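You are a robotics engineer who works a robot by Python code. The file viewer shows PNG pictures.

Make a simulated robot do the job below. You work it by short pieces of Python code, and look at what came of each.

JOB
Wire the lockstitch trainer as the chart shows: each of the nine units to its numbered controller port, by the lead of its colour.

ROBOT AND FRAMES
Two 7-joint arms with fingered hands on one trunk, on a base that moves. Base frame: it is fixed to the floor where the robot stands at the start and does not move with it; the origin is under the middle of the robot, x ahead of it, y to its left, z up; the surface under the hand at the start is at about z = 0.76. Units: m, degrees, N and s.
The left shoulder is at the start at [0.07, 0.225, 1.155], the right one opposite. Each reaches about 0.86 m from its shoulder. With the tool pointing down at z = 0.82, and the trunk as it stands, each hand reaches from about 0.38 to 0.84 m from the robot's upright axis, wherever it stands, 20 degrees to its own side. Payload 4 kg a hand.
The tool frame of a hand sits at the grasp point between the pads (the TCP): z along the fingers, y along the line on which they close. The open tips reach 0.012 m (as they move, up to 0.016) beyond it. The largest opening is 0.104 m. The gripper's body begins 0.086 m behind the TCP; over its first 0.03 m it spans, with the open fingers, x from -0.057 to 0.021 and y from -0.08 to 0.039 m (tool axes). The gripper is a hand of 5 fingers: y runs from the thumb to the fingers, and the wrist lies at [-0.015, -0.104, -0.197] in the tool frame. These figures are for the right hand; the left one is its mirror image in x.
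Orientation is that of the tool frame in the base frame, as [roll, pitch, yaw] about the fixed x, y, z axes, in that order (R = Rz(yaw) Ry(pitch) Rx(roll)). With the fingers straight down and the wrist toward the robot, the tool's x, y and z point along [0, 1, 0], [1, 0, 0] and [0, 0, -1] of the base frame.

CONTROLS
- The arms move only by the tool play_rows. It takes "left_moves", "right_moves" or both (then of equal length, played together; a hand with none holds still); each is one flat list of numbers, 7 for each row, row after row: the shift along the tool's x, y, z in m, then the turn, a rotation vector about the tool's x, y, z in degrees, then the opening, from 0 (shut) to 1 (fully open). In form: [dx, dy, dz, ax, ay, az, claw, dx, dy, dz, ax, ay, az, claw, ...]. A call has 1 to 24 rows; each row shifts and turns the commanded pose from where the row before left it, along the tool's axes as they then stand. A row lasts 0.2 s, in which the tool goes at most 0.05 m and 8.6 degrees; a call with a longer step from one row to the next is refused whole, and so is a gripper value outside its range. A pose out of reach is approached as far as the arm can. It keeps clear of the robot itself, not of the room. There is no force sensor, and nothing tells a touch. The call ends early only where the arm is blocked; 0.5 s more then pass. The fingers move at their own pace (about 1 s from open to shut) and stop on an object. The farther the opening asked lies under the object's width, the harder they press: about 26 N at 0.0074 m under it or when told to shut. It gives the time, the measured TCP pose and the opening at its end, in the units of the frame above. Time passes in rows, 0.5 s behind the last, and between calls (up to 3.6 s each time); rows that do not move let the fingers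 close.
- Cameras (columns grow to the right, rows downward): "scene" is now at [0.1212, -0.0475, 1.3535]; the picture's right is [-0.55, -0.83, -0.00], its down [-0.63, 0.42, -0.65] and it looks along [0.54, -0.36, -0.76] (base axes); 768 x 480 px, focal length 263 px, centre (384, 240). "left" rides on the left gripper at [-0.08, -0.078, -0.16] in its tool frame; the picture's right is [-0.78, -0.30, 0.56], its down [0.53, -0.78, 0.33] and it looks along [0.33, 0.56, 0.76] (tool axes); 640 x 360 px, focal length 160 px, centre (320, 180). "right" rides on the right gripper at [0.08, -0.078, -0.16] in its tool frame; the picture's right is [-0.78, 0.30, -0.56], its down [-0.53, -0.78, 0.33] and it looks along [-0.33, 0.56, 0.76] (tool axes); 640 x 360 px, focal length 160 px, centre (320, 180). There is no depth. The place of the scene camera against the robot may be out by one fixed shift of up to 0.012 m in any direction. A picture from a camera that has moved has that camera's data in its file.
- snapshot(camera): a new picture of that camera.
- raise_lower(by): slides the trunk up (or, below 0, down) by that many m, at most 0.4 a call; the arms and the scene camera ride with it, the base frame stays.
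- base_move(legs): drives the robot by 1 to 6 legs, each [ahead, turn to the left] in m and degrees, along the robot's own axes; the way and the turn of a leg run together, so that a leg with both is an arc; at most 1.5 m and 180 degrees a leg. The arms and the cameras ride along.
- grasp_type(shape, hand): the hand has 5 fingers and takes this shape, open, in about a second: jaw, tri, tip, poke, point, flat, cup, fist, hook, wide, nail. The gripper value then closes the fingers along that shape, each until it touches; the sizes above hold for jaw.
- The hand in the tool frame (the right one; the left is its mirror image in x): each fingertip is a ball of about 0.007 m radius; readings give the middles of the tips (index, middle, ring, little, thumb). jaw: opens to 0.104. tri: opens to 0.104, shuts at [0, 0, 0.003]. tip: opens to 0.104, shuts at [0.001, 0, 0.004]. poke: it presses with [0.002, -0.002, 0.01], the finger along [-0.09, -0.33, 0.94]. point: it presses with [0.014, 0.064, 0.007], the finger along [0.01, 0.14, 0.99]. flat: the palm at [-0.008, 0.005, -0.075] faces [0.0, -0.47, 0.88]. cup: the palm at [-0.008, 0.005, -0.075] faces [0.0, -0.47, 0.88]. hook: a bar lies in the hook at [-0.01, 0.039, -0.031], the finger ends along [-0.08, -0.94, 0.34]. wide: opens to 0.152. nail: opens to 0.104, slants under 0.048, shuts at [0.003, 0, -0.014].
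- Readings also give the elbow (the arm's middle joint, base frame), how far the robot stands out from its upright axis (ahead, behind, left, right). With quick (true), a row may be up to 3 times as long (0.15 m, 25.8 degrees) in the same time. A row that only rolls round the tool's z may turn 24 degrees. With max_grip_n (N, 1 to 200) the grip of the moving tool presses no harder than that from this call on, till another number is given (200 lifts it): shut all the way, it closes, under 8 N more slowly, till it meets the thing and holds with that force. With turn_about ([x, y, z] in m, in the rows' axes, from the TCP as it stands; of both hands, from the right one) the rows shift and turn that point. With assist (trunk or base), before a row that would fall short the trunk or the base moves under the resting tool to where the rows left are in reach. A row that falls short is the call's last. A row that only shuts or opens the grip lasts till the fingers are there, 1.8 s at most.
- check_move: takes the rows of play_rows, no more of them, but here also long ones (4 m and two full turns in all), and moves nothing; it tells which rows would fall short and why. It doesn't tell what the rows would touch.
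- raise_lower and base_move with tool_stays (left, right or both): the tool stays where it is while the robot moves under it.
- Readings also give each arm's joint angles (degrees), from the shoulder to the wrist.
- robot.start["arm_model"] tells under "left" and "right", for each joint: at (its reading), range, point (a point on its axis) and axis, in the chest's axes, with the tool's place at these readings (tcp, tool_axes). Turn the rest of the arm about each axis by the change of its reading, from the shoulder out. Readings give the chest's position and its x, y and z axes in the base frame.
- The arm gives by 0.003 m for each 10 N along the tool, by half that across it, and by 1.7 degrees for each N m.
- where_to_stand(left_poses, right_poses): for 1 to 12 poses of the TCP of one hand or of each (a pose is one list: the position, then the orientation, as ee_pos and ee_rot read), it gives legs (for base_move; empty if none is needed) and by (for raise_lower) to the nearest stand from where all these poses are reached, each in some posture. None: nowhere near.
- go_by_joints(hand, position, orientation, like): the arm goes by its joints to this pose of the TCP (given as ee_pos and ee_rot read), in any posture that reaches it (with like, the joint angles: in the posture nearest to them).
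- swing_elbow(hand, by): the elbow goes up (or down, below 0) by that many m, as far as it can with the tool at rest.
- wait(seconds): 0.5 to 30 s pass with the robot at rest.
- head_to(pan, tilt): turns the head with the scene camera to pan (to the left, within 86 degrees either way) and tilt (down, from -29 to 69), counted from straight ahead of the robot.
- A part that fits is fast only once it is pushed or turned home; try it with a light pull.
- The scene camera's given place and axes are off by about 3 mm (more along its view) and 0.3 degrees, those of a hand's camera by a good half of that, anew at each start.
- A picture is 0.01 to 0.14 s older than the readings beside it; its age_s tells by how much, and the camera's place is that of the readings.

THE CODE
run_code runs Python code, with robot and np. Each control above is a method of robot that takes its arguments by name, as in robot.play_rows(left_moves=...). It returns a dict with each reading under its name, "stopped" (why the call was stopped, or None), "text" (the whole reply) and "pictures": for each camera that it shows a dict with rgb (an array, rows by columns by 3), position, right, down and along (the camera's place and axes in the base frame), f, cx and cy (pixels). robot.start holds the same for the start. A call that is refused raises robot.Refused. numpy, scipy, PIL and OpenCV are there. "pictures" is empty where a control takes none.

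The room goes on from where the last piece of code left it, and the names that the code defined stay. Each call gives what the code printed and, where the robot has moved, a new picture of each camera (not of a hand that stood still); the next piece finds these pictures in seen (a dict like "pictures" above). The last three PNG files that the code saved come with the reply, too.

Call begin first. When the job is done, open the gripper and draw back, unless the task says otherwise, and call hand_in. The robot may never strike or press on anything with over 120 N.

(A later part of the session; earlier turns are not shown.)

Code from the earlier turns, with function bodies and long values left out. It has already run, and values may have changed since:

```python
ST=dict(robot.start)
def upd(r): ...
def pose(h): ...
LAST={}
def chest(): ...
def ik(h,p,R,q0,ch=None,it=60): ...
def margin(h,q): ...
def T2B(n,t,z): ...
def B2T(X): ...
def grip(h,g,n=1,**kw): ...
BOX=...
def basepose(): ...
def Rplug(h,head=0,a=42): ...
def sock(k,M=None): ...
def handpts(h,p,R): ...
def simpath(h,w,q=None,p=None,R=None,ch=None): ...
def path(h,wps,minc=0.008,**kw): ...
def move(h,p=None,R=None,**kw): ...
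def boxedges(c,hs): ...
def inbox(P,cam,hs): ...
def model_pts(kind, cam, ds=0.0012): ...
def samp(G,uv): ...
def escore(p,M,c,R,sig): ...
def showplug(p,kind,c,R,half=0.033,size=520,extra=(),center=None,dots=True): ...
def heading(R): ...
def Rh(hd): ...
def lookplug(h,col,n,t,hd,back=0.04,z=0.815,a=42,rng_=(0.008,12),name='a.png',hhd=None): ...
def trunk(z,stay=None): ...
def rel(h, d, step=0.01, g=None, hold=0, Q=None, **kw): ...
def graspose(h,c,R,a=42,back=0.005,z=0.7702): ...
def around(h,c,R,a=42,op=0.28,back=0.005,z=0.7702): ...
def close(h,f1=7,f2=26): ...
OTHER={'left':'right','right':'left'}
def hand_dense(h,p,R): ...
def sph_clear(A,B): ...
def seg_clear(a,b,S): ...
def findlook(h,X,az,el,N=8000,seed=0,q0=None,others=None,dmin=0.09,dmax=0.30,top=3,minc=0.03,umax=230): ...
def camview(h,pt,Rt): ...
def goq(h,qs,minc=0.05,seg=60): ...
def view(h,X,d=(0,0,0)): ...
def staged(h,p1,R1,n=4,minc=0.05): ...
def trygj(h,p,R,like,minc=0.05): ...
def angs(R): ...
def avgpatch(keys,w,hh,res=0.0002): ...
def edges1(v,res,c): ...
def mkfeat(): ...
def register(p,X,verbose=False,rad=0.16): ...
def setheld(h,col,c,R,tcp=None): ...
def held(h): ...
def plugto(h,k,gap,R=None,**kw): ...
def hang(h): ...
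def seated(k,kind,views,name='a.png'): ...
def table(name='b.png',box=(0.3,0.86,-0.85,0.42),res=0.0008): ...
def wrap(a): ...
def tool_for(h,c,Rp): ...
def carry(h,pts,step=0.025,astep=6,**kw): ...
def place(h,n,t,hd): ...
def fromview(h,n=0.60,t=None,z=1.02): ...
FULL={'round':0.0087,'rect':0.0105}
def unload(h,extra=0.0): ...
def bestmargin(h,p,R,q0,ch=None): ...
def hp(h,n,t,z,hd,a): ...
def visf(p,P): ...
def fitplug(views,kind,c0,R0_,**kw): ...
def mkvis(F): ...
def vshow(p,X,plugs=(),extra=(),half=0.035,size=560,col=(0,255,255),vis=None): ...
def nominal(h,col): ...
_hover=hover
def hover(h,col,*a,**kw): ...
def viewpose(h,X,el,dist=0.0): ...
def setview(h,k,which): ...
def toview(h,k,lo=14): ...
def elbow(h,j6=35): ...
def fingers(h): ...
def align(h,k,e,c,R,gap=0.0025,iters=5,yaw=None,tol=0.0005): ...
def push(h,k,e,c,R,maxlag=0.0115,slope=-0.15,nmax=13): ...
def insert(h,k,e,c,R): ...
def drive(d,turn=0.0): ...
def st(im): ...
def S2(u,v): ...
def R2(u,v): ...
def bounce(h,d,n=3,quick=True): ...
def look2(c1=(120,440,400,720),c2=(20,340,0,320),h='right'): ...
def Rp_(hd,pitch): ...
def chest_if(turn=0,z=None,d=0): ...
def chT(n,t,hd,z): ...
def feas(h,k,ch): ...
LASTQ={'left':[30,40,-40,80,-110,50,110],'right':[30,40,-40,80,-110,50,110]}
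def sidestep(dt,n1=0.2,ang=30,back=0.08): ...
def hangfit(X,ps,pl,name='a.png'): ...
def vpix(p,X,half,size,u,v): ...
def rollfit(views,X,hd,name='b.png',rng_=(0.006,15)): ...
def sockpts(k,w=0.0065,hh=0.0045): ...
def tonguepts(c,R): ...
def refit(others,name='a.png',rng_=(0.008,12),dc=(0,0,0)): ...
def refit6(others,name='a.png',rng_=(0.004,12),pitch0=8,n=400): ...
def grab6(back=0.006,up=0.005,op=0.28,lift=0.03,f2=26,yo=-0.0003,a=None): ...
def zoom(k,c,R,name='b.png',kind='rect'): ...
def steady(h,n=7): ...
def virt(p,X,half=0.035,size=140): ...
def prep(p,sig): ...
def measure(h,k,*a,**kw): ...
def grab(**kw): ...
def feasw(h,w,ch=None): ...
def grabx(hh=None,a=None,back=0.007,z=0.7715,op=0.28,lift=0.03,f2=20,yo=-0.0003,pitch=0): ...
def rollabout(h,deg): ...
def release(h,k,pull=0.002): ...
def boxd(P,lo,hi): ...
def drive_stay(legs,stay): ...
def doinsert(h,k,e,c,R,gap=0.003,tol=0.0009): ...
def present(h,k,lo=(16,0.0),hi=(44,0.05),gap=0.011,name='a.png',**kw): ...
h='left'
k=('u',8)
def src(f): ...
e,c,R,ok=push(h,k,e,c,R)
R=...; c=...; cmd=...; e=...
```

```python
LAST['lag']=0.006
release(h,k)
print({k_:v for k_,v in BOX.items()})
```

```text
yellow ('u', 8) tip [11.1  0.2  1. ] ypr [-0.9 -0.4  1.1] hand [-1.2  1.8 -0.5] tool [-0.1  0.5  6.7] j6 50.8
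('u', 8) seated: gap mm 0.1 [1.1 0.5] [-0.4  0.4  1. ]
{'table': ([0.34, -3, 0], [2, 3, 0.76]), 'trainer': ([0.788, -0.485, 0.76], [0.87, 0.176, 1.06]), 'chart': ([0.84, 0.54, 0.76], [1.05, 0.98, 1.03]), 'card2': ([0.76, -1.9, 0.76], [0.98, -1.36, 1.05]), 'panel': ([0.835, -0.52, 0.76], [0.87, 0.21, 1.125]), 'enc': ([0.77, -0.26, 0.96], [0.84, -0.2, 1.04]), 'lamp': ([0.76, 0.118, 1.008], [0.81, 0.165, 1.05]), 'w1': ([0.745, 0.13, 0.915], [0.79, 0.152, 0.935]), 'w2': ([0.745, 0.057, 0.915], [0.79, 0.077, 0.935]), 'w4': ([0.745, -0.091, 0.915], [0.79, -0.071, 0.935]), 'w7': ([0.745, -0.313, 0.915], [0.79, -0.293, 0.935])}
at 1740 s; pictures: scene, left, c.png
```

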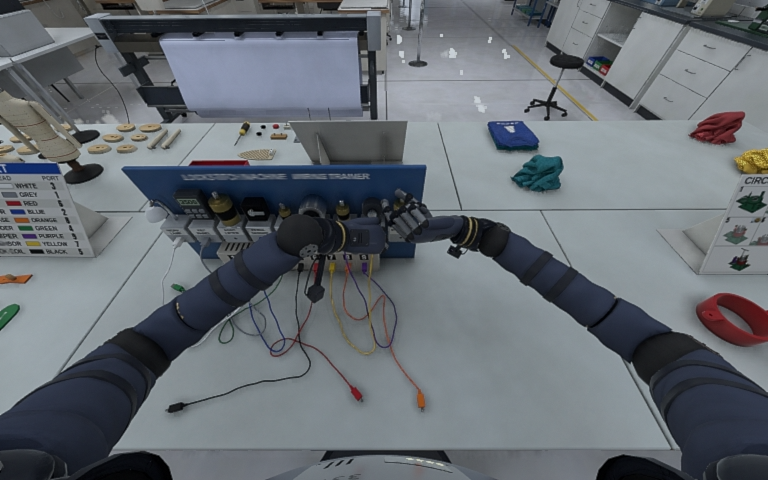

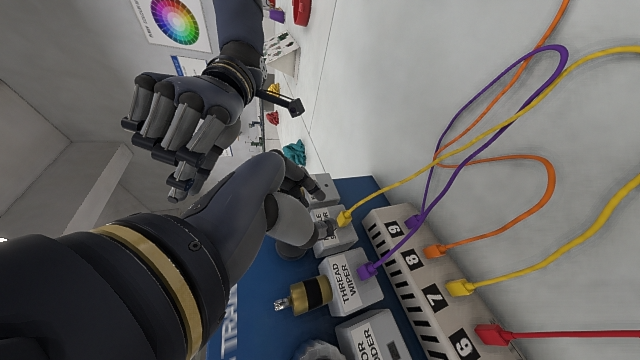

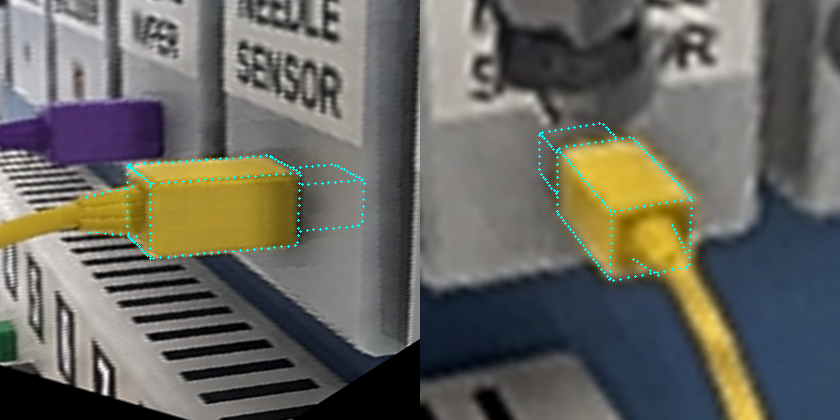

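```python
BOX['w8']=([0.745,-0.387,0.915],[0.79,-0.367,0.935])
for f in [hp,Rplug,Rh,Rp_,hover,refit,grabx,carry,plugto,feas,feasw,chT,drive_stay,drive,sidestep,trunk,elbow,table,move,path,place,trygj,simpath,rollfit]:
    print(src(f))
```

```text
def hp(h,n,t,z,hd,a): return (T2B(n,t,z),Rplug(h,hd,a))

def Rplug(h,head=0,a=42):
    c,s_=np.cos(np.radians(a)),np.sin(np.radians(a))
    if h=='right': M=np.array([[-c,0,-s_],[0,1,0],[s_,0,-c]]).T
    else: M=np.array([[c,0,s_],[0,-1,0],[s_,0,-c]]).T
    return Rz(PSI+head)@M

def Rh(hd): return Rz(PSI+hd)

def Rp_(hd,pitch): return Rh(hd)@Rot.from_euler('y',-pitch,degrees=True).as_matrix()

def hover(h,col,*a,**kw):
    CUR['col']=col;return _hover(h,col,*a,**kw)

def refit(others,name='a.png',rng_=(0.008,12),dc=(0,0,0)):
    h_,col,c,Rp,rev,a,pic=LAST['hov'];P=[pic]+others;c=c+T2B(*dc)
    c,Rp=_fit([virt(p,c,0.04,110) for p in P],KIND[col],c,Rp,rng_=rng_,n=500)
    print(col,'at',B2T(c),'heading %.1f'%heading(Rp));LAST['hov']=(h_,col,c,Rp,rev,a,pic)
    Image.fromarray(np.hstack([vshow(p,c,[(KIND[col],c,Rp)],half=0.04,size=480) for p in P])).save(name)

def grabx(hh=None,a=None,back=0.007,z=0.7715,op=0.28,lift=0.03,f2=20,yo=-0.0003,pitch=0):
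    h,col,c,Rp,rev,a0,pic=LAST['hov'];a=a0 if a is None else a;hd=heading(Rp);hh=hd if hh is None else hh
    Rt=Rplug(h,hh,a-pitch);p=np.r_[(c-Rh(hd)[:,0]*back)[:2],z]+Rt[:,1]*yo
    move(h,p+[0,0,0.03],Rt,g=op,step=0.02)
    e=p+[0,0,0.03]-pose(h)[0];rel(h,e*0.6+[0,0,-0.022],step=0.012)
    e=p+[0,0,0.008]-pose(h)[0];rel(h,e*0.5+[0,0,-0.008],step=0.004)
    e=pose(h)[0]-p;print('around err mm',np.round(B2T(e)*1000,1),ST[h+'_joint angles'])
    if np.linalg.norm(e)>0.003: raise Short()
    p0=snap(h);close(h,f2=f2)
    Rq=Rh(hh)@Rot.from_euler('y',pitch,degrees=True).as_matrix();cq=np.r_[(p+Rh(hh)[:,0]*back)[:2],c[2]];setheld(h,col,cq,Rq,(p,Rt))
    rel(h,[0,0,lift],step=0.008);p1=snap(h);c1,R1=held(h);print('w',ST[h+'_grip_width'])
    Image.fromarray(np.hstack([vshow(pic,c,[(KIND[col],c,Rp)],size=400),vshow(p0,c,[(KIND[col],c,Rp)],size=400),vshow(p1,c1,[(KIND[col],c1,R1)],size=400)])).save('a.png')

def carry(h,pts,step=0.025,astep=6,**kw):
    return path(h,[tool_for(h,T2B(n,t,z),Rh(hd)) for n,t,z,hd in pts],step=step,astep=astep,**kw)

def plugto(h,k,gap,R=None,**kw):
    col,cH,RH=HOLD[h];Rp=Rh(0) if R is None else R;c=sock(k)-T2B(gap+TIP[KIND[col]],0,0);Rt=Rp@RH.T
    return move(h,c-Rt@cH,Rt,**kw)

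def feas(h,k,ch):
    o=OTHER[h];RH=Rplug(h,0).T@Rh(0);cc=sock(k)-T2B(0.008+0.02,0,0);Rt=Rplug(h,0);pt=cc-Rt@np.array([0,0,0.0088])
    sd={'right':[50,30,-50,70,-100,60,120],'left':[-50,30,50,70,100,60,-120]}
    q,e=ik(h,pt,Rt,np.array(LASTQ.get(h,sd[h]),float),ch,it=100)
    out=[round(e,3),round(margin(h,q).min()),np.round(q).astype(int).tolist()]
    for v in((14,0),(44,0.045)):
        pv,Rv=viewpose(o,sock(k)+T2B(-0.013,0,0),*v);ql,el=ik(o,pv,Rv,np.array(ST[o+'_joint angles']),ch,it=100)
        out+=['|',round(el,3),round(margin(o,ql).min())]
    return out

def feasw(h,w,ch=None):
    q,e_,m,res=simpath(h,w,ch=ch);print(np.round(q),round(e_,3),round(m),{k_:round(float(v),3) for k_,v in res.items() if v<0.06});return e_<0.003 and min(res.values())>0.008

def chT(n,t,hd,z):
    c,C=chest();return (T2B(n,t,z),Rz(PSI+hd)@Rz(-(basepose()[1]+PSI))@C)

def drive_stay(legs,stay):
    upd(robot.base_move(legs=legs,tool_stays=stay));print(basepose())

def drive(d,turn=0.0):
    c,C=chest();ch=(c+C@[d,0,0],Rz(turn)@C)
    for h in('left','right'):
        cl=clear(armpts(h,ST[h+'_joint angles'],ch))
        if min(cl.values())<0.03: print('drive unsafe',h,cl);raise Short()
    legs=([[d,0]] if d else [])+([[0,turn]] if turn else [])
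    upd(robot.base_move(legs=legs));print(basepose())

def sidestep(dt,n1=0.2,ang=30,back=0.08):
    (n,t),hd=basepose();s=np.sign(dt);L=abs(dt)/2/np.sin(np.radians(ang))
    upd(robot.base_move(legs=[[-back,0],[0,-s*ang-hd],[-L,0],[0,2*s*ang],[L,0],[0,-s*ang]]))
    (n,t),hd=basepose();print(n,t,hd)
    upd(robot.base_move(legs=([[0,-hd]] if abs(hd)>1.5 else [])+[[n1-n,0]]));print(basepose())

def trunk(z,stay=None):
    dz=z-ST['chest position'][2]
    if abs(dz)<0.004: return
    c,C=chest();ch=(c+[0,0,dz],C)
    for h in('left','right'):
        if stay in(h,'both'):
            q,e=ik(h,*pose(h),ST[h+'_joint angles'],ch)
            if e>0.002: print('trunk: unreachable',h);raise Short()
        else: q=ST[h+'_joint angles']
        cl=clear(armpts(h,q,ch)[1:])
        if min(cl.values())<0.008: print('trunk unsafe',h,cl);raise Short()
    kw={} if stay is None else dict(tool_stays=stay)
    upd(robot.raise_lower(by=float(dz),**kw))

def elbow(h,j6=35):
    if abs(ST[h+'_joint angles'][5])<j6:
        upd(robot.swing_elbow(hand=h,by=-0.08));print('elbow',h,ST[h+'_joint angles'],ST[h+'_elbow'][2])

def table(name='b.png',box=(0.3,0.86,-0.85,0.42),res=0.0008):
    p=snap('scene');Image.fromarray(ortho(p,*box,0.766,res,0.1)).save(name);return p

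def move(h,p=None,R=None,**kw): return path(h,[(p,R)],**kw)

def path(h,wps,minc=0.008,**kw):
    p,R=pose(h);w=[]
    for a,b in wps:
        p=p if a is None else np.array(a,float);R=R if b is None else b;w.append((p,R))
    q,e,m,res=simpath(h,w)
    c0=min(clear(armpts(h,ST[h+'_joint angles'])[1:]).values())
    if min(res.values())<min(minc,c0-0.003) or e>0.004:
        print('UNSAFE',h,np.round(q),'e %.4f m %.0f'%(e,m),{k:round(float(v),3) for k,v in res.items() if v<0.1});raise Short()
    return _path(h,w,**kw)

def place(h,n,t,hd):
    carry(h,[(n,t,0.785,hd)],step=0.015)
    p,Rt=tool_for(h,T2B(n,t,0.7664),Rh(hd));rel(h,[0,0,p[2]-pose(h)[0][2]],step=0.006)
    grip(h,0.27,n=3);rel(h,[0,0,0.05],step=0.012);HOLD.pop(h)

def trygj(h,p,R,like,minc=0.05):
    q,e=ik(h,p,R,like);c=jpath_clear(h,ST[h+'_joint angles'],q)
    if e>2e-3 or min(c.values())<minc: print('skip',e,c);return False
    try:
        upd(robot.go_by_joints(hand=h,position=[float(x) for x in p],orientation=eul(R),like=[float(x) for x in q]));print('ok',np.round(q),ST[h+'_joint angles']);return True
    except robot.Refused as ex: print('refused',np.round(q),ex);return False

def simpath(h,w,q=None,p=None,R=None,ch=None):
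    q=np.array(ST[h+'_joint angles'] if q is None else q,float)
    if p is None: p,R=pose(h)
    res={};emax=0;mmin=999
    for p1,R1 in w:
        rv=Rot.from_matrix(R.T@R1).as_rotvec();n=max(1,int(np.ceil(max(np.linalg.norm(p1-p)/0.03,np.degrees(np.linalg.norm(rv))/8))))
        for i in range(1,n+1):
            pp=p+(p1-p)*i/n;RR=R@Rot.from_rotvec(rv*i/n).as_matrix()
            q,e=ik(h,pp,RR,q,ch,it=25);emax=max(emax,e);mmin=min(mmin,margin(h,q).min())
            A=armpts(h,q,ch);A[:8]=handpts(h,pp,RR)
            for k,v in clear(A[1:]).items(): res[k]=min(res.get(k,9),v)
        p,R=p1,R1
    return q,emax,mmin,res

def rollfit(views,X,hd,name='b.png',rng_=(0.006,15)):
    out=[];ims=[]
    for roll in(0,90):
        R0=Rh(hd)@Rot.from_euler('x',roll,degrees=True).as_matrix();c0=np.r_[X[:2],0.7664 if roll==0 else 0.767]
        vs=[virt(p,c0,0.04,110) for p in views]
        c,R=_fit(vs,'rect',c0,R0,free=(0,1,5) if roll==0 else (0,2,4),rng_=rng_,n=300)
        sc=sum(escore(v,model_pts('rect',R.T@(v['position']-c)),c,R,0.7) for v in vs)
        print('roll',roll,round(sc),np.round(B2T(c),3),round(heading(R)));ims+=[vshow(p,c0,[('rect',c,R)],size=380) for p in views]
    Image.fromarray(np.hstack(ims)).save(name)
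at 1740 s; pictures: none, as the robot has not moved
```

```python
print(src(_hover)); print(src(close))
print(np.round(B2T(pose('left')[0]),3),np.round(B2T(pose('right')[0]),3),ST['left_joint angles'],ST['right_joint angles'],basepose(),ST['chest position'])
path('right',[(pose('right')[0]+T2B(-0.06,-0.10,0.02),None)])
path('left',[(pose('left')[0]+T2B(-0.05,0.05,0.02),None),hp('left',0.62,-0.10,1.0,0,42)])
path('right',[hp('right',0.62,-0.68,1.0,0,42)])
print(ST['left_joint angles'],ST['right_joint angles'])
table('b.png',box=(0.3,0.86,-0.75,0.3),res=0.0007)
```

```text
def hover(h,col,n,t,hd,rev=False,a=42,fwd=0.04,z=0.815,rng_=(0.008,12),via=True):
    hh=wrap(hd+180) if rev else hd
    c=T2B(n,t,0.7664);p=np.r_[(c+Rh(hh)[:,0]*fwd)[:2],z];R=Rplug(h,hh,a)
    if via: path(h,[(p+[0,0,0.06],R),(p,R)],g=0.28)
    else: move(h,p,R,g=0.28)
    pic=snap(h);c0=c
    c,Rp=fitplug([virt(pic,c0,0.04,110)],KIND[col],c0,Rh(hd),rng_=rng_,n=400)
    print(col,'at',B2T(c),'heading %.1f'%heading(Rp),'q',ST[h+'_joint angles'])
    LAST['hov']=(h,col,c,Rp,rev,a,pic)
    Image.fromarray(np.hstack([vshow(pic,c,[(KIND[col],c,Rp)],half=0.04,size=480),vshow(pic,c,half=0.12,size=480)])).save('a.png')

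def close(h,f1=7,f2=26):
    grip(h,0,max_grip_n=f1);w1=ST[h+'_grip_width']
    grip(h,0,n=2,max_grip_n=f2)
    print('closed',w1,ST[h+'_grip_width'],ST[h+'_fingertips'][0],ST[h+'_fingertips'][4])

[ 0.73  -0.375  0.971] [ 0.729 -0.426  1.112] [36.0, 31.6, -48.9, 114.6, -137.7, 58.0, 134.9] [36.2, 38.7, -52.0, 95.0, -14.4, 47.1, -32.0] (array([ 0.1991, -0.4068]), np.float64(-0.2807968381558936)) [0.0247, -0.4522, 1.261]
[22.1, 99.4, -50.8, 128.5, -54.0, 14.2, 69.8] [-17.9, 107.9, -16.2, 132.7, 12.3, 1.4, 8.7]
at 1748 s; pictures: scene, right, left, b.png
```

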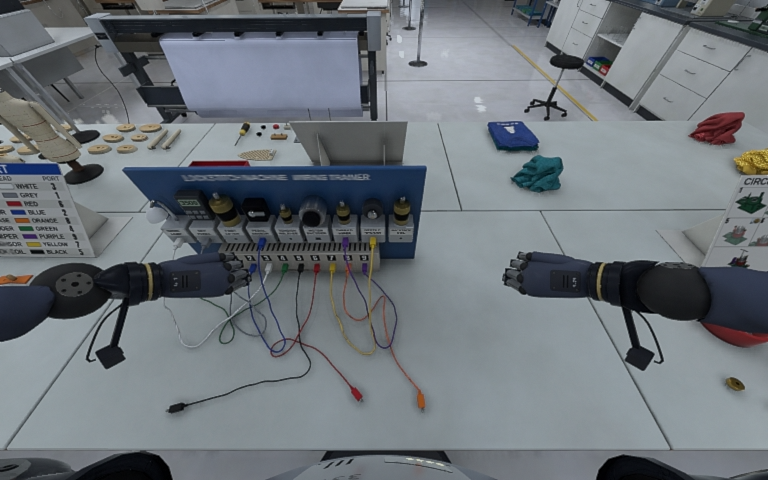

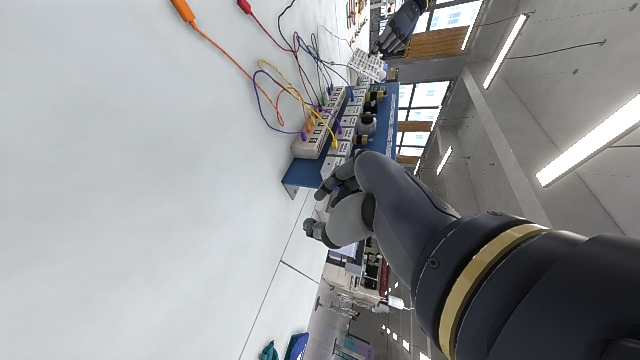

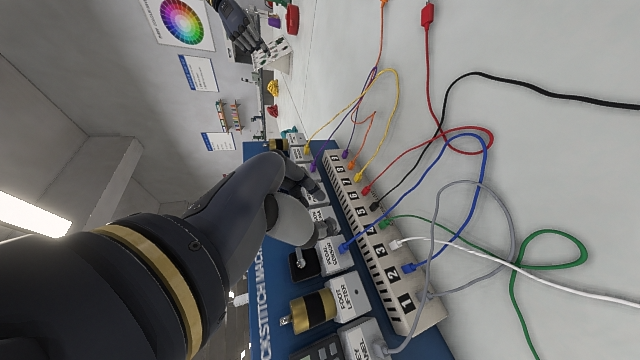

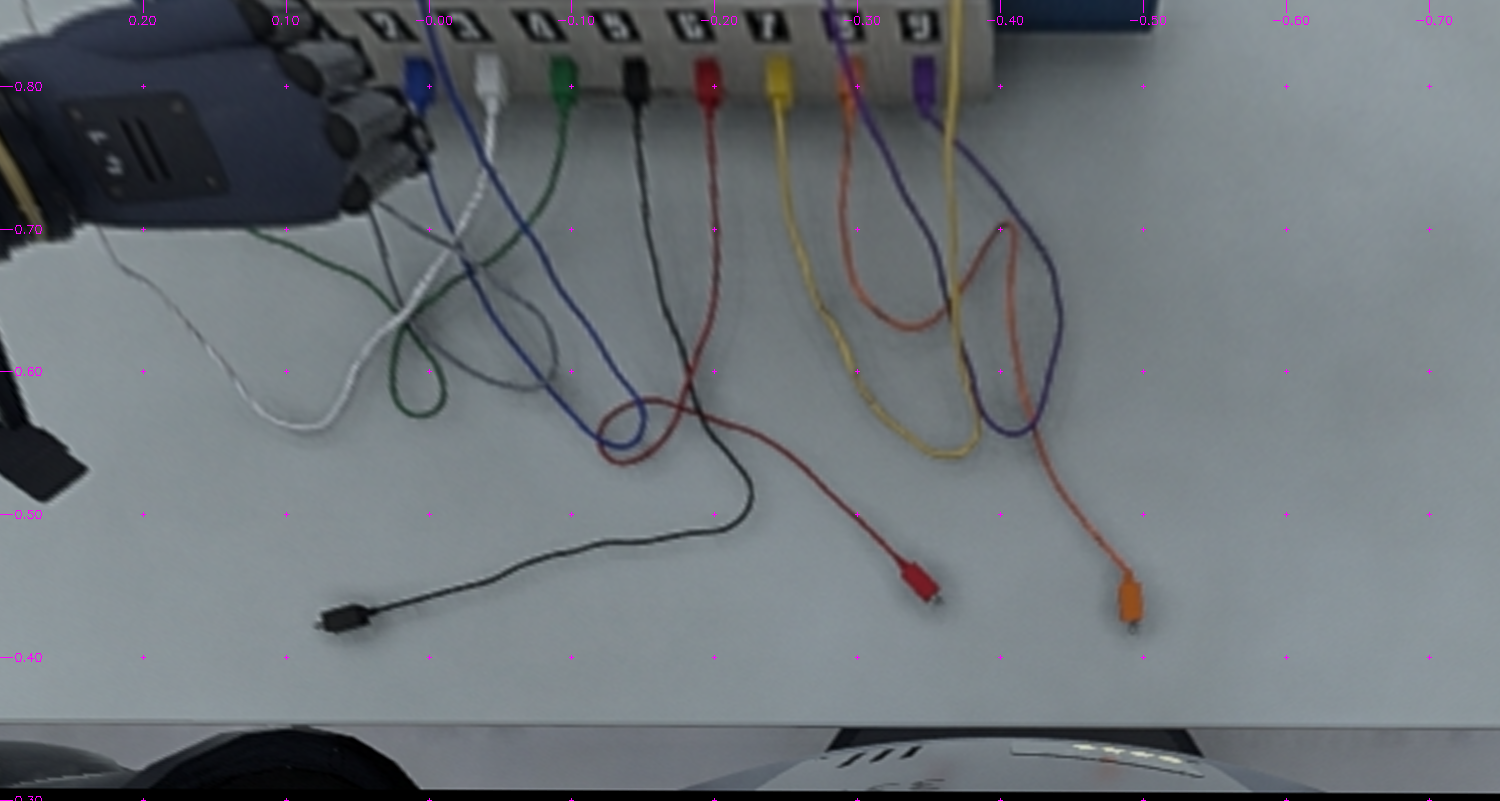

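```python
for hh_,kk,ts in [('left',('u',5),(-0.406,-0.3,-0.2)),('right',('u',9),(-0.406,-0.3,-0.2,-0.16)),('left',('u',3),(-0.2,-0.16,-0.1)),('left',('u',6),(-0.2,-0.16))]:
    for t_ in ts:
        for hd_ in (0,) if abs(sock(kk)@T2B(0,1,0)-t_)<0.15 else (0,np.sign(sock(kk)@T2B(0,1,0)-t_)*15):
            print(hh_,kk,t_,hd_,feas(hh_,kk,chT(0.2,t_,hd_,1.26)))
```

```text
left ('u', 5) -0.406 0 [np.float64(0.0), 39, [21, 56, -32, 105, -99, 42, 95], '|', np.float64(0.0), 30, '|', np.float64(0.34), 2]
left ('u', 5) -0.406 15.0 [np.float64(0.0), 52, [38, 35, -43, 92, -103, 53, 89], '|', np.float64(0.0), 46, '|', np.float64(0.182), 2]
left ('u', 5) -0.3 0 [np.float64(0.0), 35, [27, 44, -40, 109, -122, 46, 116], '|', np.float64(0.0), 45, '|', np.float64(0.268), 2]
left ('u', 5) -0.2 0 [np.float64(0.0), 25, [32, 31, -48, 108, -139, 52, 128], '|', np.float64(0.0), 49, '|', np.float64(0.063), 2]
right ('u', 9) -0.406 0 [np.float64(0.0), 25, [32, 31, -48, 108, -139, 52, 128], '|', np.float64(0.0), 46, '|', np.float64(0.0), 36]
right ('u', 9) -0.3 0 [np.float64(0.0), 35, [27, 45, -40, 109, -121, 46, 115], '|', np.float64(0.0), 33, '|', np.float64(0.0), 39]
right ('u', 9) -0.3 -15.0 [np.float64(0.0), 45, [39, 25, -49, 96, -119, 52, 105], '|', np.float64(0.0), 30, '|', np.float64(0.0), 30]
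right ('u', 9) -0.2 0 [np.float64(0.0), 39, [21, 56, -32, 105, -99, 42, 95], '|', np.float64(0.0), 21, '|', np.float64(0.0), 25]
right ('u', 9) -0.2 -15.0 [np.float64(0.0), 52, [38, 34, -43, 92, -103, 53, 89], '|', np.float64(0.0), 35, '|', np.float64(0.0), 42]
right ('u', 9) -0.16 0 [np.float64(0.0), 43, [19, 60, -29, 101, -90, 42, 86], '|', np.float64(0.0), 16, '|', np.float64(0.0), 19]
right ('u', 9) -0.16 -15.0 [np.float64(0.0), 55, [38, 37, -41, 89, -97, 54, 83], '|', np.float64(0.0), 30, '|', np.float64(0.0), 37]
left ('u', 3) -0.2 0 [np.float64(0.0), 36, [25, 50, -36, 108, -112, 44, 107], '|', np.float64(0.0), 37, '|', np.float64(0.263), 2]
left ('u', 3) -0.2 15.0 [np.float64(0.0), 49, [38, 30, -47, 95, -112, 52, 99], '|', np.float64(0.0), 42, '|', np.float64(0.094), 2]
left ('u', 3) -0.16 0 [np.float64(0.0), 35, [27, 45, -39, 109, -121, 46, 114], '|', np.float64(0.0), 43, '|', np.float64(0.21), 2]
left ('u', 3) -0.16 15.0 [np.float64(0.0), 45, [39, 26, -49, 96, -119, 52, 105], '|', np.float64(0.0), 40, '|', np.float64(0.03), 2]
left ('u', 3) -0.1 0 [np.float64(0.0), 33, [30, 37, -44, 109, -131, 49, 123], '|', np.float64(0.0), 50, '|', np.float64(0.128), 2]
left ('u', 6) -0.2 0 [np.float64(0.0), 16, [35, 20, -52, 103, -148, 55, 134], '|', np.float64(0.0), 50, '|', np.float64(0.0), 2]
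left ('u', 6) -0.16 0 [np.float64(0.0), 12, [36, 14, -54, 99, -152, 56, 137], '|', np.float64(0.0), 52, '|', np.float64(0.0), 2]
at 1748 s; pictures: none, as the robot has not moved
```

```python
def feas(h,k,ch):
    o=OTHER[h];cc=sock(k)-T2B(0.008+0.02,0,0);Rt=Rplug(h,0);pt=cc-Rt@np.array([0,0,0.0088])
    q,e=ik(h,pt,Rt,np.array([36.0,31.6,-48.9,114.6,-137.7,58.0,134.9]),ch,it=100)
    out=[round(float(e),3),round(margin(h,q).min()),np.round(q).astype(int).tolist()]
    for v in((14,0),(44,0.045)):
        pv,Rv=viewpose(o,sock(k)+T2B(-0.013,0,0),*v);ql,el=ik(o,pv,Rv,np.array([36.2,38.7,-52.0,95.0,-14.4,47.1,-32.0]),ch,it=100)
        out+=['|',round(float(el),3),round(margin(o,ql).min())]
    return out
for hh_,kk,ts in [('left',('u',5),(-0.406,-0.3,-0.2)),('right',('u',9),(-0.406,-0.3,-0.2,-0.16)),('left',('u',3),(-0.2,-0.16,-0.1)),('left',('u',6),(-0.2,-0.16))]:
    for t_ in ts:
        for hd_ in (0,) if abs(sock(kk)@T2B(0,1,0)-t_)<0.15 else (0,np.sign(sock(kk)@T2B(0,1,0)-t_)*15):
            print(hh_,kk,t_,hd_,feas(hh_,kk,chT(0.2,t_,hd_,1.26)))
print(LASTQ)
```

```text
left ('u', 5) -0.406 0 [0.0, 39, [28, 61, -42, 105, -96, 36, 96], '|', 0.0, 32, '|', 0.0, 29]
left ('u', 5) -0.406 15.0 [0.0, 52, [44, 39, -53, 92, -99, 46, 91], '|', 0.0, 48, '|', 0.0, 42]
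left ('u', 5) -0.3 0 [0.0, 35, [31, 47, -46, 109, -122, 43, 119], '|', 0.0, 47, '|', 0.0, 43]
left ('u', 5) -0.2 0 [0.0, 25, [34, 32, -50, 108, -139, 51, 130], '|', 0.0, 49, '|', 0.0, 36]
right ('u', 9) -0.406 0 [0.0, 25, [34, 32, -50, 108, -139, 51, 130], '|', 0.0, 49, '|', 0.0, 36]
right ('u', 9) -0.3 0 [0.0, 35, [31, 48, -45, 109, -120, 42, 118], '|', 0.0, 47, '|', 0.0, 44]
right ('u', 9) -0.3 -15.0 [0.0, 47, [43, 28, -56, 96, -117, 47, 108], '|', 0.0, 40, '|', 0.0, 30]
right ('u', 9) -0.2 0 [0.0, 39, [28, 61, -42, 105, -96, 36, 96], '|', 0.0, 32, '|', 0.0, 29]
right ('u', 9) -0.2 -15.0 [0.0, 52, [44, 39, -53, 92, -98, 46, 91], '|', 0.0, 48, '|', 0.0, 42]
right ('u', 9) -0.16 0 [0.0, 43, [26, 65, -40, 101, -84, 36, 85], '|', 0.0, 26, '|', 0.0, 22]
right ('u', 9) -0.16 -15.0 [0.0, 55, [43, 41, -50, 89, -92, 48, 83], '|', 0.0, 43, '|', 0.0, 42]
left ('u', 3) -0.2 0 [0.0, 36, [30, 54, -44, 108, -111, 39, 110], '|', 0.0, 41, '|', 0.0, 39]
left ('u', 3) -0.2 15.0 [0.0, 49, [43, 33, -54, 95, -109, 46, 101], '|', 0.0, 42, '|', 0.0, 34]
left ('u', 3) -0.16 0 [0.0, 35, [31, 48, -45, 109, -120, 42, 118], '|', 0.0, 46, '|', 0.0, 44]
left ('u', 3) -0.16 15.0 [0.0, 47, [43, 29, -56, 96, -117, 47, 108], '|', 0.0, 40, '|', 0.0, 30]
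left ('u', 3) -0.1 0 [0.0, 33, [32, 39, -48, 109, -131, 47, 126], '|', 0.0, 50, '|', 0.0, 39]
left ('u', 6) -0.2 0 [0.0, 16, [36, 20, -54, 103, -148, 54, 136], '|', 0.0, 50, '|', 0.0, 34]
left ('u', 6) -0.16 0 [0.0, 12, [37, 14, -56, 99, -152, 55, 138], '|', 0.0, 52, '|', 0.0, 35]
{'left': [30, 40, -40, 80, -110, 50, 110], 'right': [30, 40, -40, 80, -110, 50, 110]}
at 1748 s; pictures: none, as the robot has not moved
```

```python
for z in (1.26,1.30):
  for (nb,hb) in ((0.13,-40),(0.13,-45),(0.10,-40)):
    ch=chT(nb,-0.406,hb,z)
    c_,C_=chest()
    # present hand pose riding along
    p0,R0=pose('left');Q=ch[1]@C_.T;p1=ch[0]+Q@(p0-c_);R1=Q@R0
    w=[hp('left',0.52,-0.47,0.92,-90,42),hp('left',0.43,-0.49,0.875,-178,42),hp('left',0.41,-0.49,0.815,-178,42),hp('left',0.441,-0.49,0.7715,-178,42)]
    q,e_,m,res=simpath('left',w,p=p1,R=R1,ch=ch);print(z,nb,hb,np.round(q),round(e_,3),round(m),{k_:round(float(v),3) for k_,v in res.items() if v<0.06})
```

```text
1.26 0.13 -40 [ 43.  29. -81.  81. -89. 107.  -8.] 0.0 2 {'table': 0.027, 'w8': 0.057}
1.26 0.13 -45 [ 41.  35. -80.  85. -88. 104.  -6.] 0.0 5 {'table': 0.027, 'w8': 0.057}
1.26 0.1 -40 [ 47.  29. -84.  76. -87. 107. -13.] 0.0 2 {'table': 0.027, 'w8': 0.057}
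1.3 0.13 -40 [ 42.  26. -84.  72. -91. 103. -13.] 0.0 5 {'table': 0.027, 'w8': 0.057}
1.3 0.13 -45 [ 41.  32. -84.  77. -89. 100. -12.] 0.0 9 {'table': 0.027, 'w8': 0.057}
1.3 0.1 -40 [ 44.  26. -83.  68. -92. 105. -18.] 0.0 3 {'table': 0.027, 'w8': 0.057}
at 1748 s; pictures: none, as the robot has not moved
```

```python
path('left',[hp('left',0.62,-0.25,0.95,0,42)])
path('right',[hp('right',0.60,-0.60,0.97,0,42)])
trunk(1.30)
drive(-0.07,-45)
print(ST['left_joint angles'],ST['right_joint angles'],np.round(B2T(pose('left')[0]),3),np.round(B2T(pose('right')[0]),3))
```

```text
UNSAFE right [-64. 107.  26. 139.  -3. -18.  21.] e 0.0054 m 2 {}
Traceback (most recent call last):
  File "code253", line 2, in <module>
    path('right',[hp('right',0.60,-0.60,0.97,0,42)])
    ~~~~^^^^^^^^^^^^^^^^^^^^^^^^^^^^^^^^^^^^^^^^^^^^
  File "code31", line 29, in path
    print('UNSAFE',h,np.round(q),'e %.4f m %.0f'%(e,m),{k:round(float(v),3) for k,v in res.items() if v<0.1});raise Short()
                                                                                                              ^^^^^^^^^^^^^
Short
at 1749 s; pictures: scene, left
```

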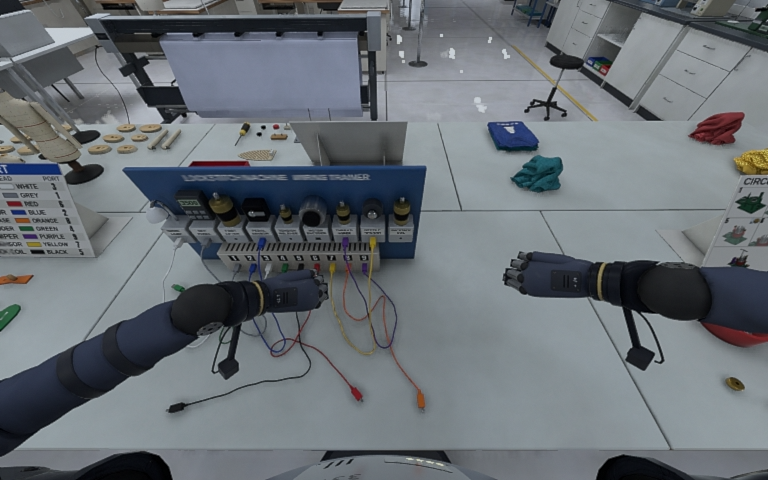

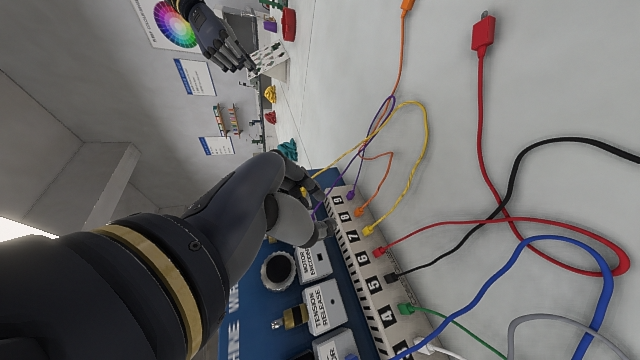

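```python
trunk(1.30,'both')
print(ST['left_joint angles'],ST['right_joint angles'],ST['right_elbow'])
upd(robot.swing_elbow(hand='right',by=-0.12));print(ST['right_joint angles'],ST['right_elbow'])
```

```text
[4.7, 59.4, -37.5, 131.7, -140.8, 36.6, 133.3] [-30.7, 102.6, -7.3, 129.8, 19.1, -0.1, -3.8] [-0.078, -1.0008, 1.3469]
[-26.6, 94.1, -7.6, 129.4, 87.1, -8.1, -76.0] [-0.1039, -1.0007, 1.3128]
at 1754 s; pictures: scene
```

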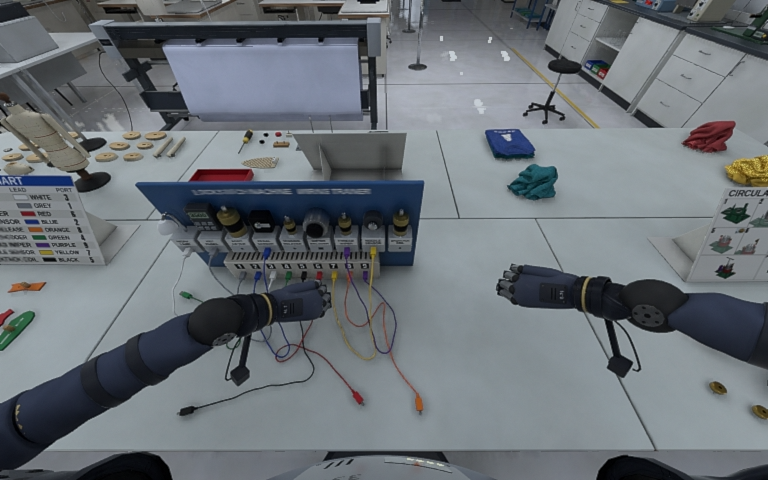

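```python
p_,R_=hp('right',0.62,-0.66,1.0,0,42)
print(ik('right',p_,R_,np.array([20,60,-40,120,-110,35,110.])))
ok=trygj('right',p_,R_,np.array([20,60,-40,120,-110,35,110.]))
print(ST['right_joint angles'])
```

```text
(array([   3.332 ,   85.5724,  -33.5194,  130.8334, -108.0191,   17.3522,  116.5793]), np.float64(5.270555417039569e-05))
ok [   3.   86.  -34.  131. -108.   17.  117.] [-0.6, 85.9, -29.3, 131.0, -106.4, 17.4, 115.5]
[-0.6, 85.9, -29.3, 131.0, -106.4, 17.4, 115.5]
at 1759 s; pictures: scene, right
```

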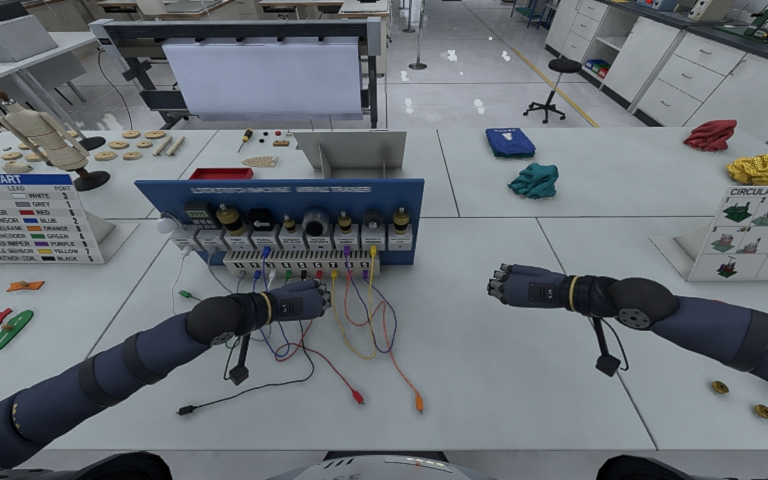

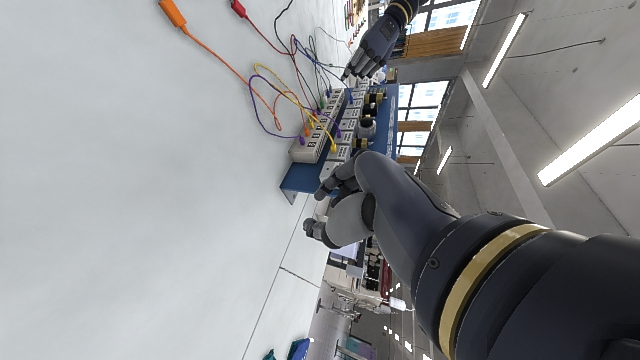

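```python
path('right',[hp('right',0.64,-0.62,0.95,0,42)]);print(ST['right_joint angles'])
path('left',[hp('left',0.60,-0.25,0.97,-20,42)])
drive(-0.07,-45)
print(ST['left_joint angles'],ST['right_joint angles'],np.round(B2T(pose('left')[0]),3),np.round(B2T(pose('right')[0]),3))
h='left';k=('u',5)
path('left',[hp('left',0.48,-0.48,0.92,-110,42),hp('left',0.43,-0.49,0.885,-165,42)])
hover('left','orange',0.435,-0.49,-175,fwd=0.025,rng_=(0.008,15))
```

```text
[4.8, 67.2, -34.2, 125.7, -121.1, 28.6, 118.5]
(array([ 0.1317, -0.4055]), np.float64(-45.471254579924654))
[19.3, 70.1, -48.5, 129.1, -98.5, 31.5, 93.5] [4.6, 67.1, -34.1, 125.7, -121.2, 28.6, 118.6] [ 0.524 -0.58   0.969] [ 0.292 -0.867  0.95 ]
orange at [ 0.4381 -0.4874  0.7664] heading -175.4 q [40.9, 36.4, -81.7, 91.4, -85.1, 99.3, 0.6]
at 1769 s; pictures: scene, right, left, a.png
```

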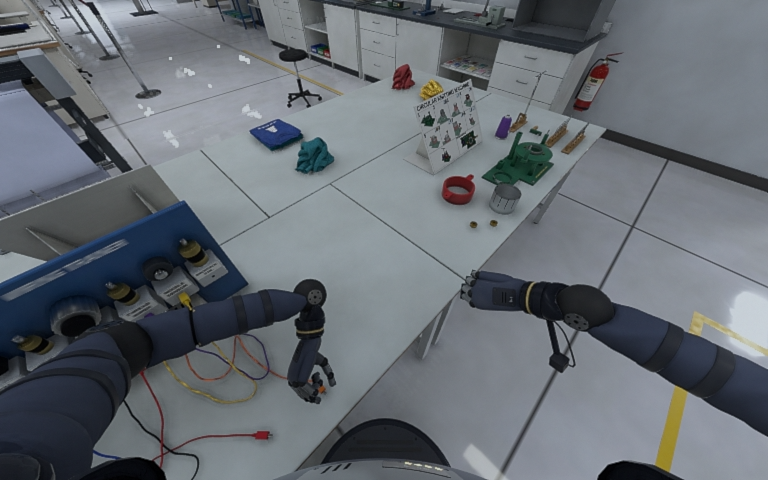

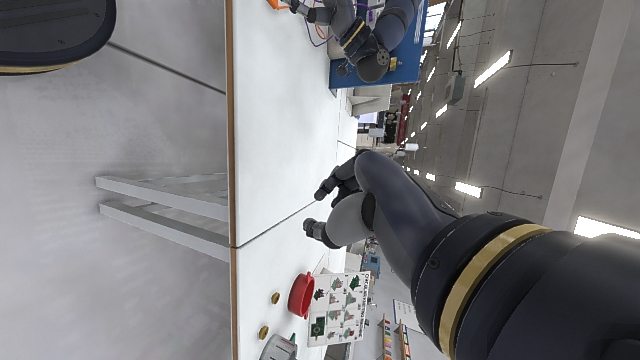

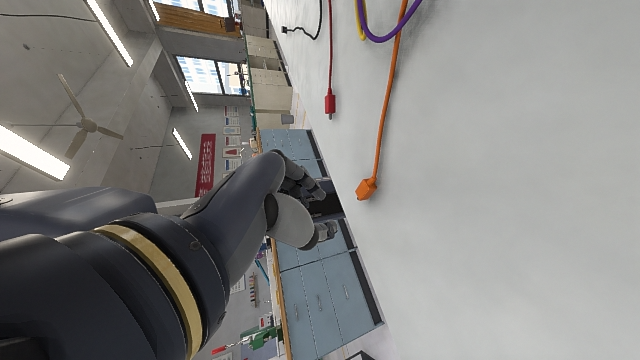

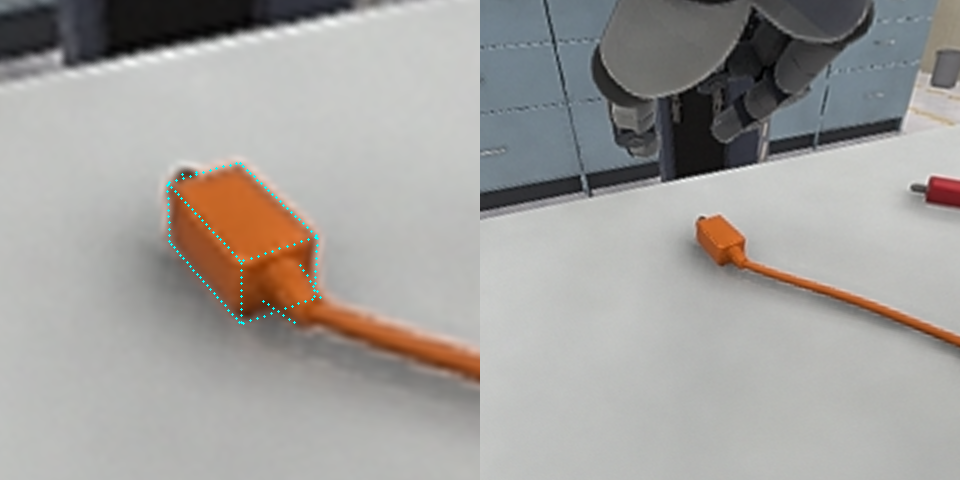

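```python
grabx(hh=-171,back=0.0065,op=0.28,f2=19)
```

```text
around err mm [ 0.7 -1.1 -0.3] [39.4, 35.7, -81.6, 79.8, -86.1, 97.0, -7.6]
closed 0.0074 0.0076 [-0.0011, 0.0105, 0.0044] [0.0, -0.0132, 0.002]
w 0.0098
at 1774 s; pictures: scene, left, a.png
```

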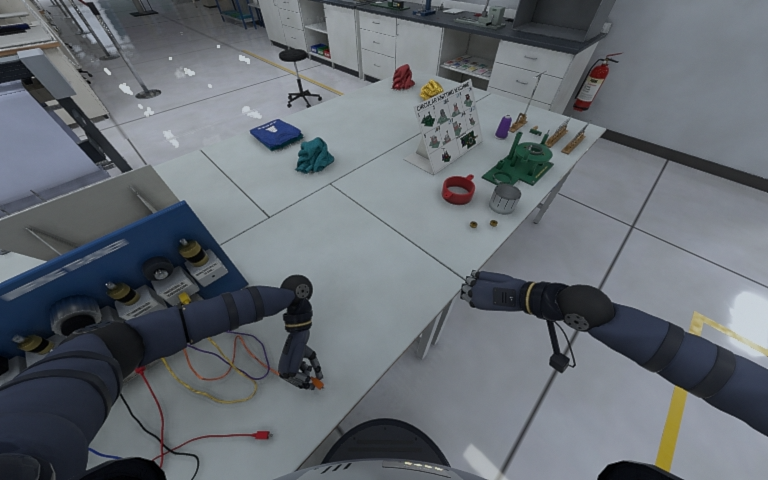

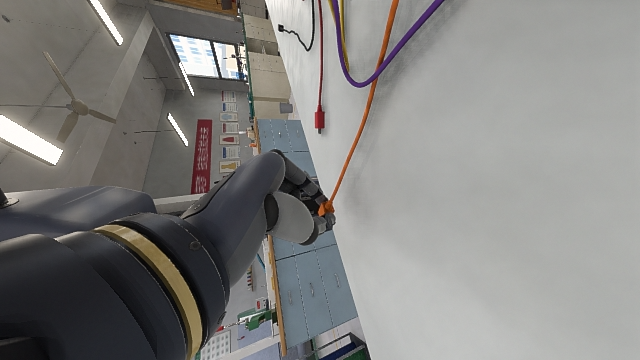

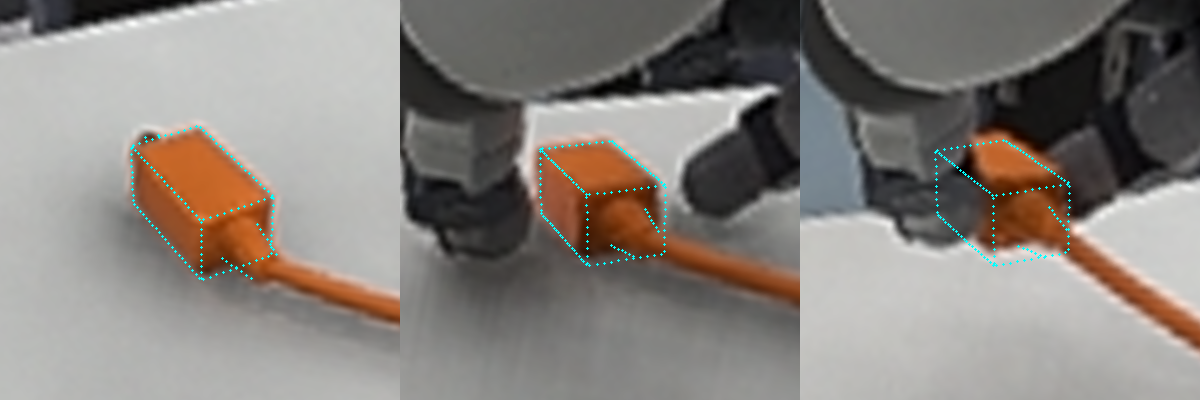

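```python
carry('left',[(0.44,-0.49,0.83,-150),(0.45,-0.46,0.85,-80)])
(n_,t_),hd_=basepose()
drive_stay([[0,-hd_]],'left')
print(ST['left_joint angles'])
carry('left',[(0.47,-0.33,0.85,-45),(0.50,-0.2,0.85,-20)])
print(ST['left_joint angles'])
table('b.png',box=(0.3,0.86,-0.75,0.3),res=0.0008)
```

```text
(array([ 0.1323, -0.4059]), np.float64(1.2451158674449054))
[40.9, 28.5, -79.0, 96.7, -80.2, 61.8, 44.3]
[14.8, 71.4, -62.8, 114.9, -67.1, 17.9, 48.1]
at 1788 s; pictures: scene, right, left, b.png
```

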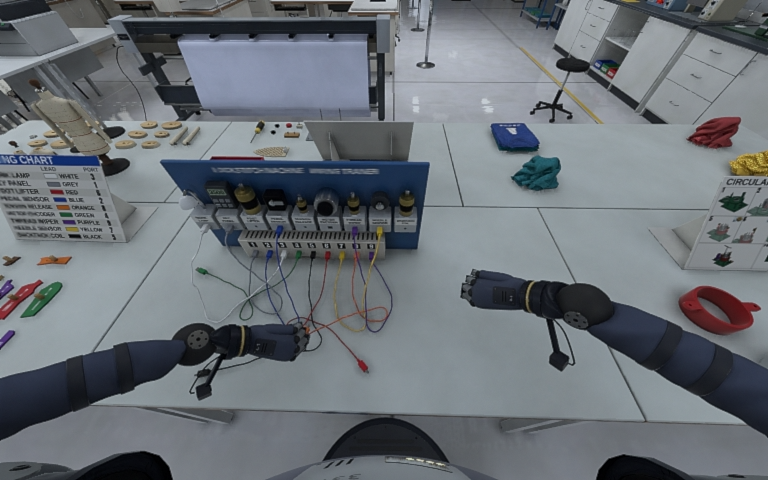

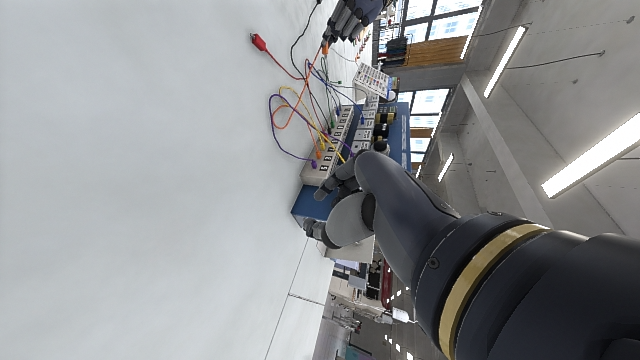

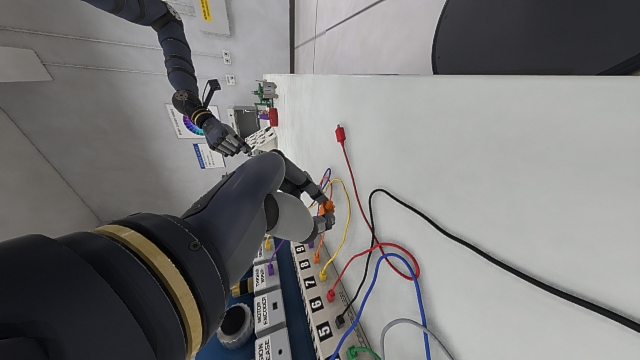

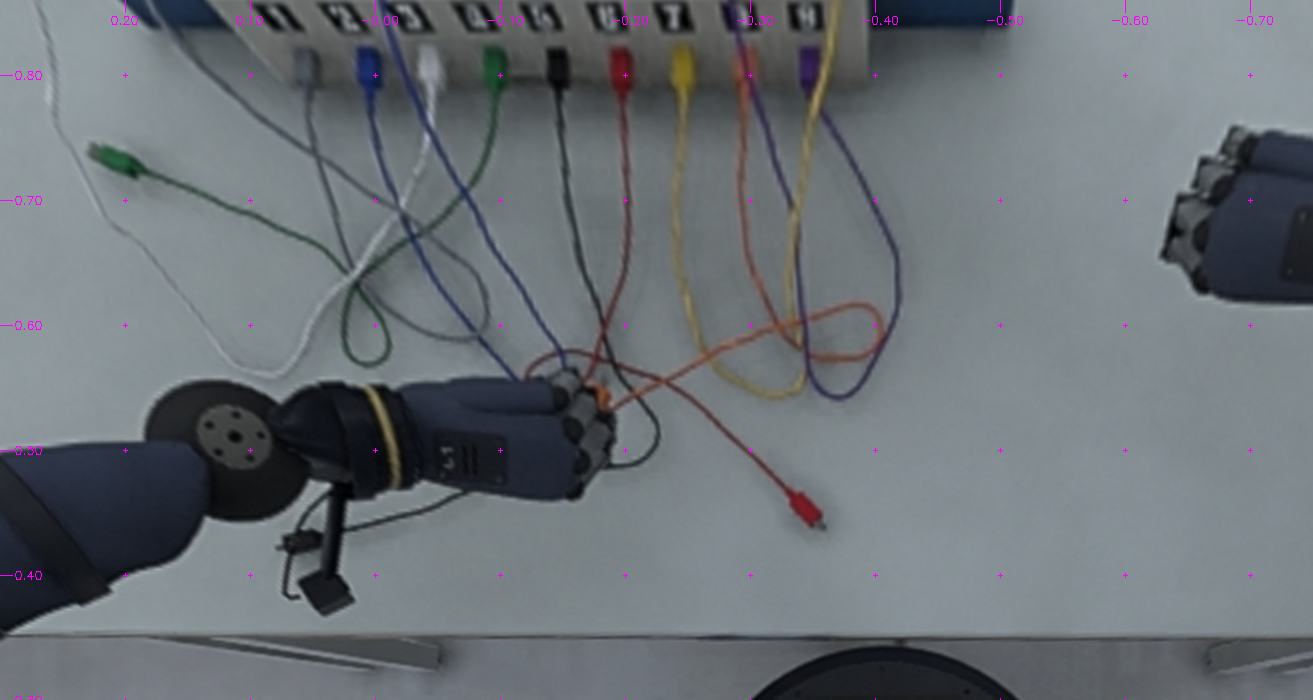

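```python
carry('left',[(0.55,-0.18,0.88,-15),(0.64,-0.16,0.915,-5)])
(n_,t_),hd_=basepose()
drive_stay([[0.2-n_,0],[0,12]],'left')
trunk(1.26,'both')
print(ST['left_joint angles'],ST['right_joint angles'],np.round(B2T(pose('right')[0]),3))
carry('left',[(0.70,-0.155,0.925,0)])
table('b.png',box=(0.3,0.86,-0.75,0.3),res=0.0008)
```

```text
(array([ 0.1988, -0.4043]), np.float64(13.341263437757684))
[42.1, 60.7, -66.9, 115.3, -95.3, 31.1, 95.0] [6.3, 70.0, -30.4, 129.9, -118.1, 32.5, 121.3] [ 0.677 -0.508  0.949]
at 1798 s; pictures: scene, right, left, b.png
```

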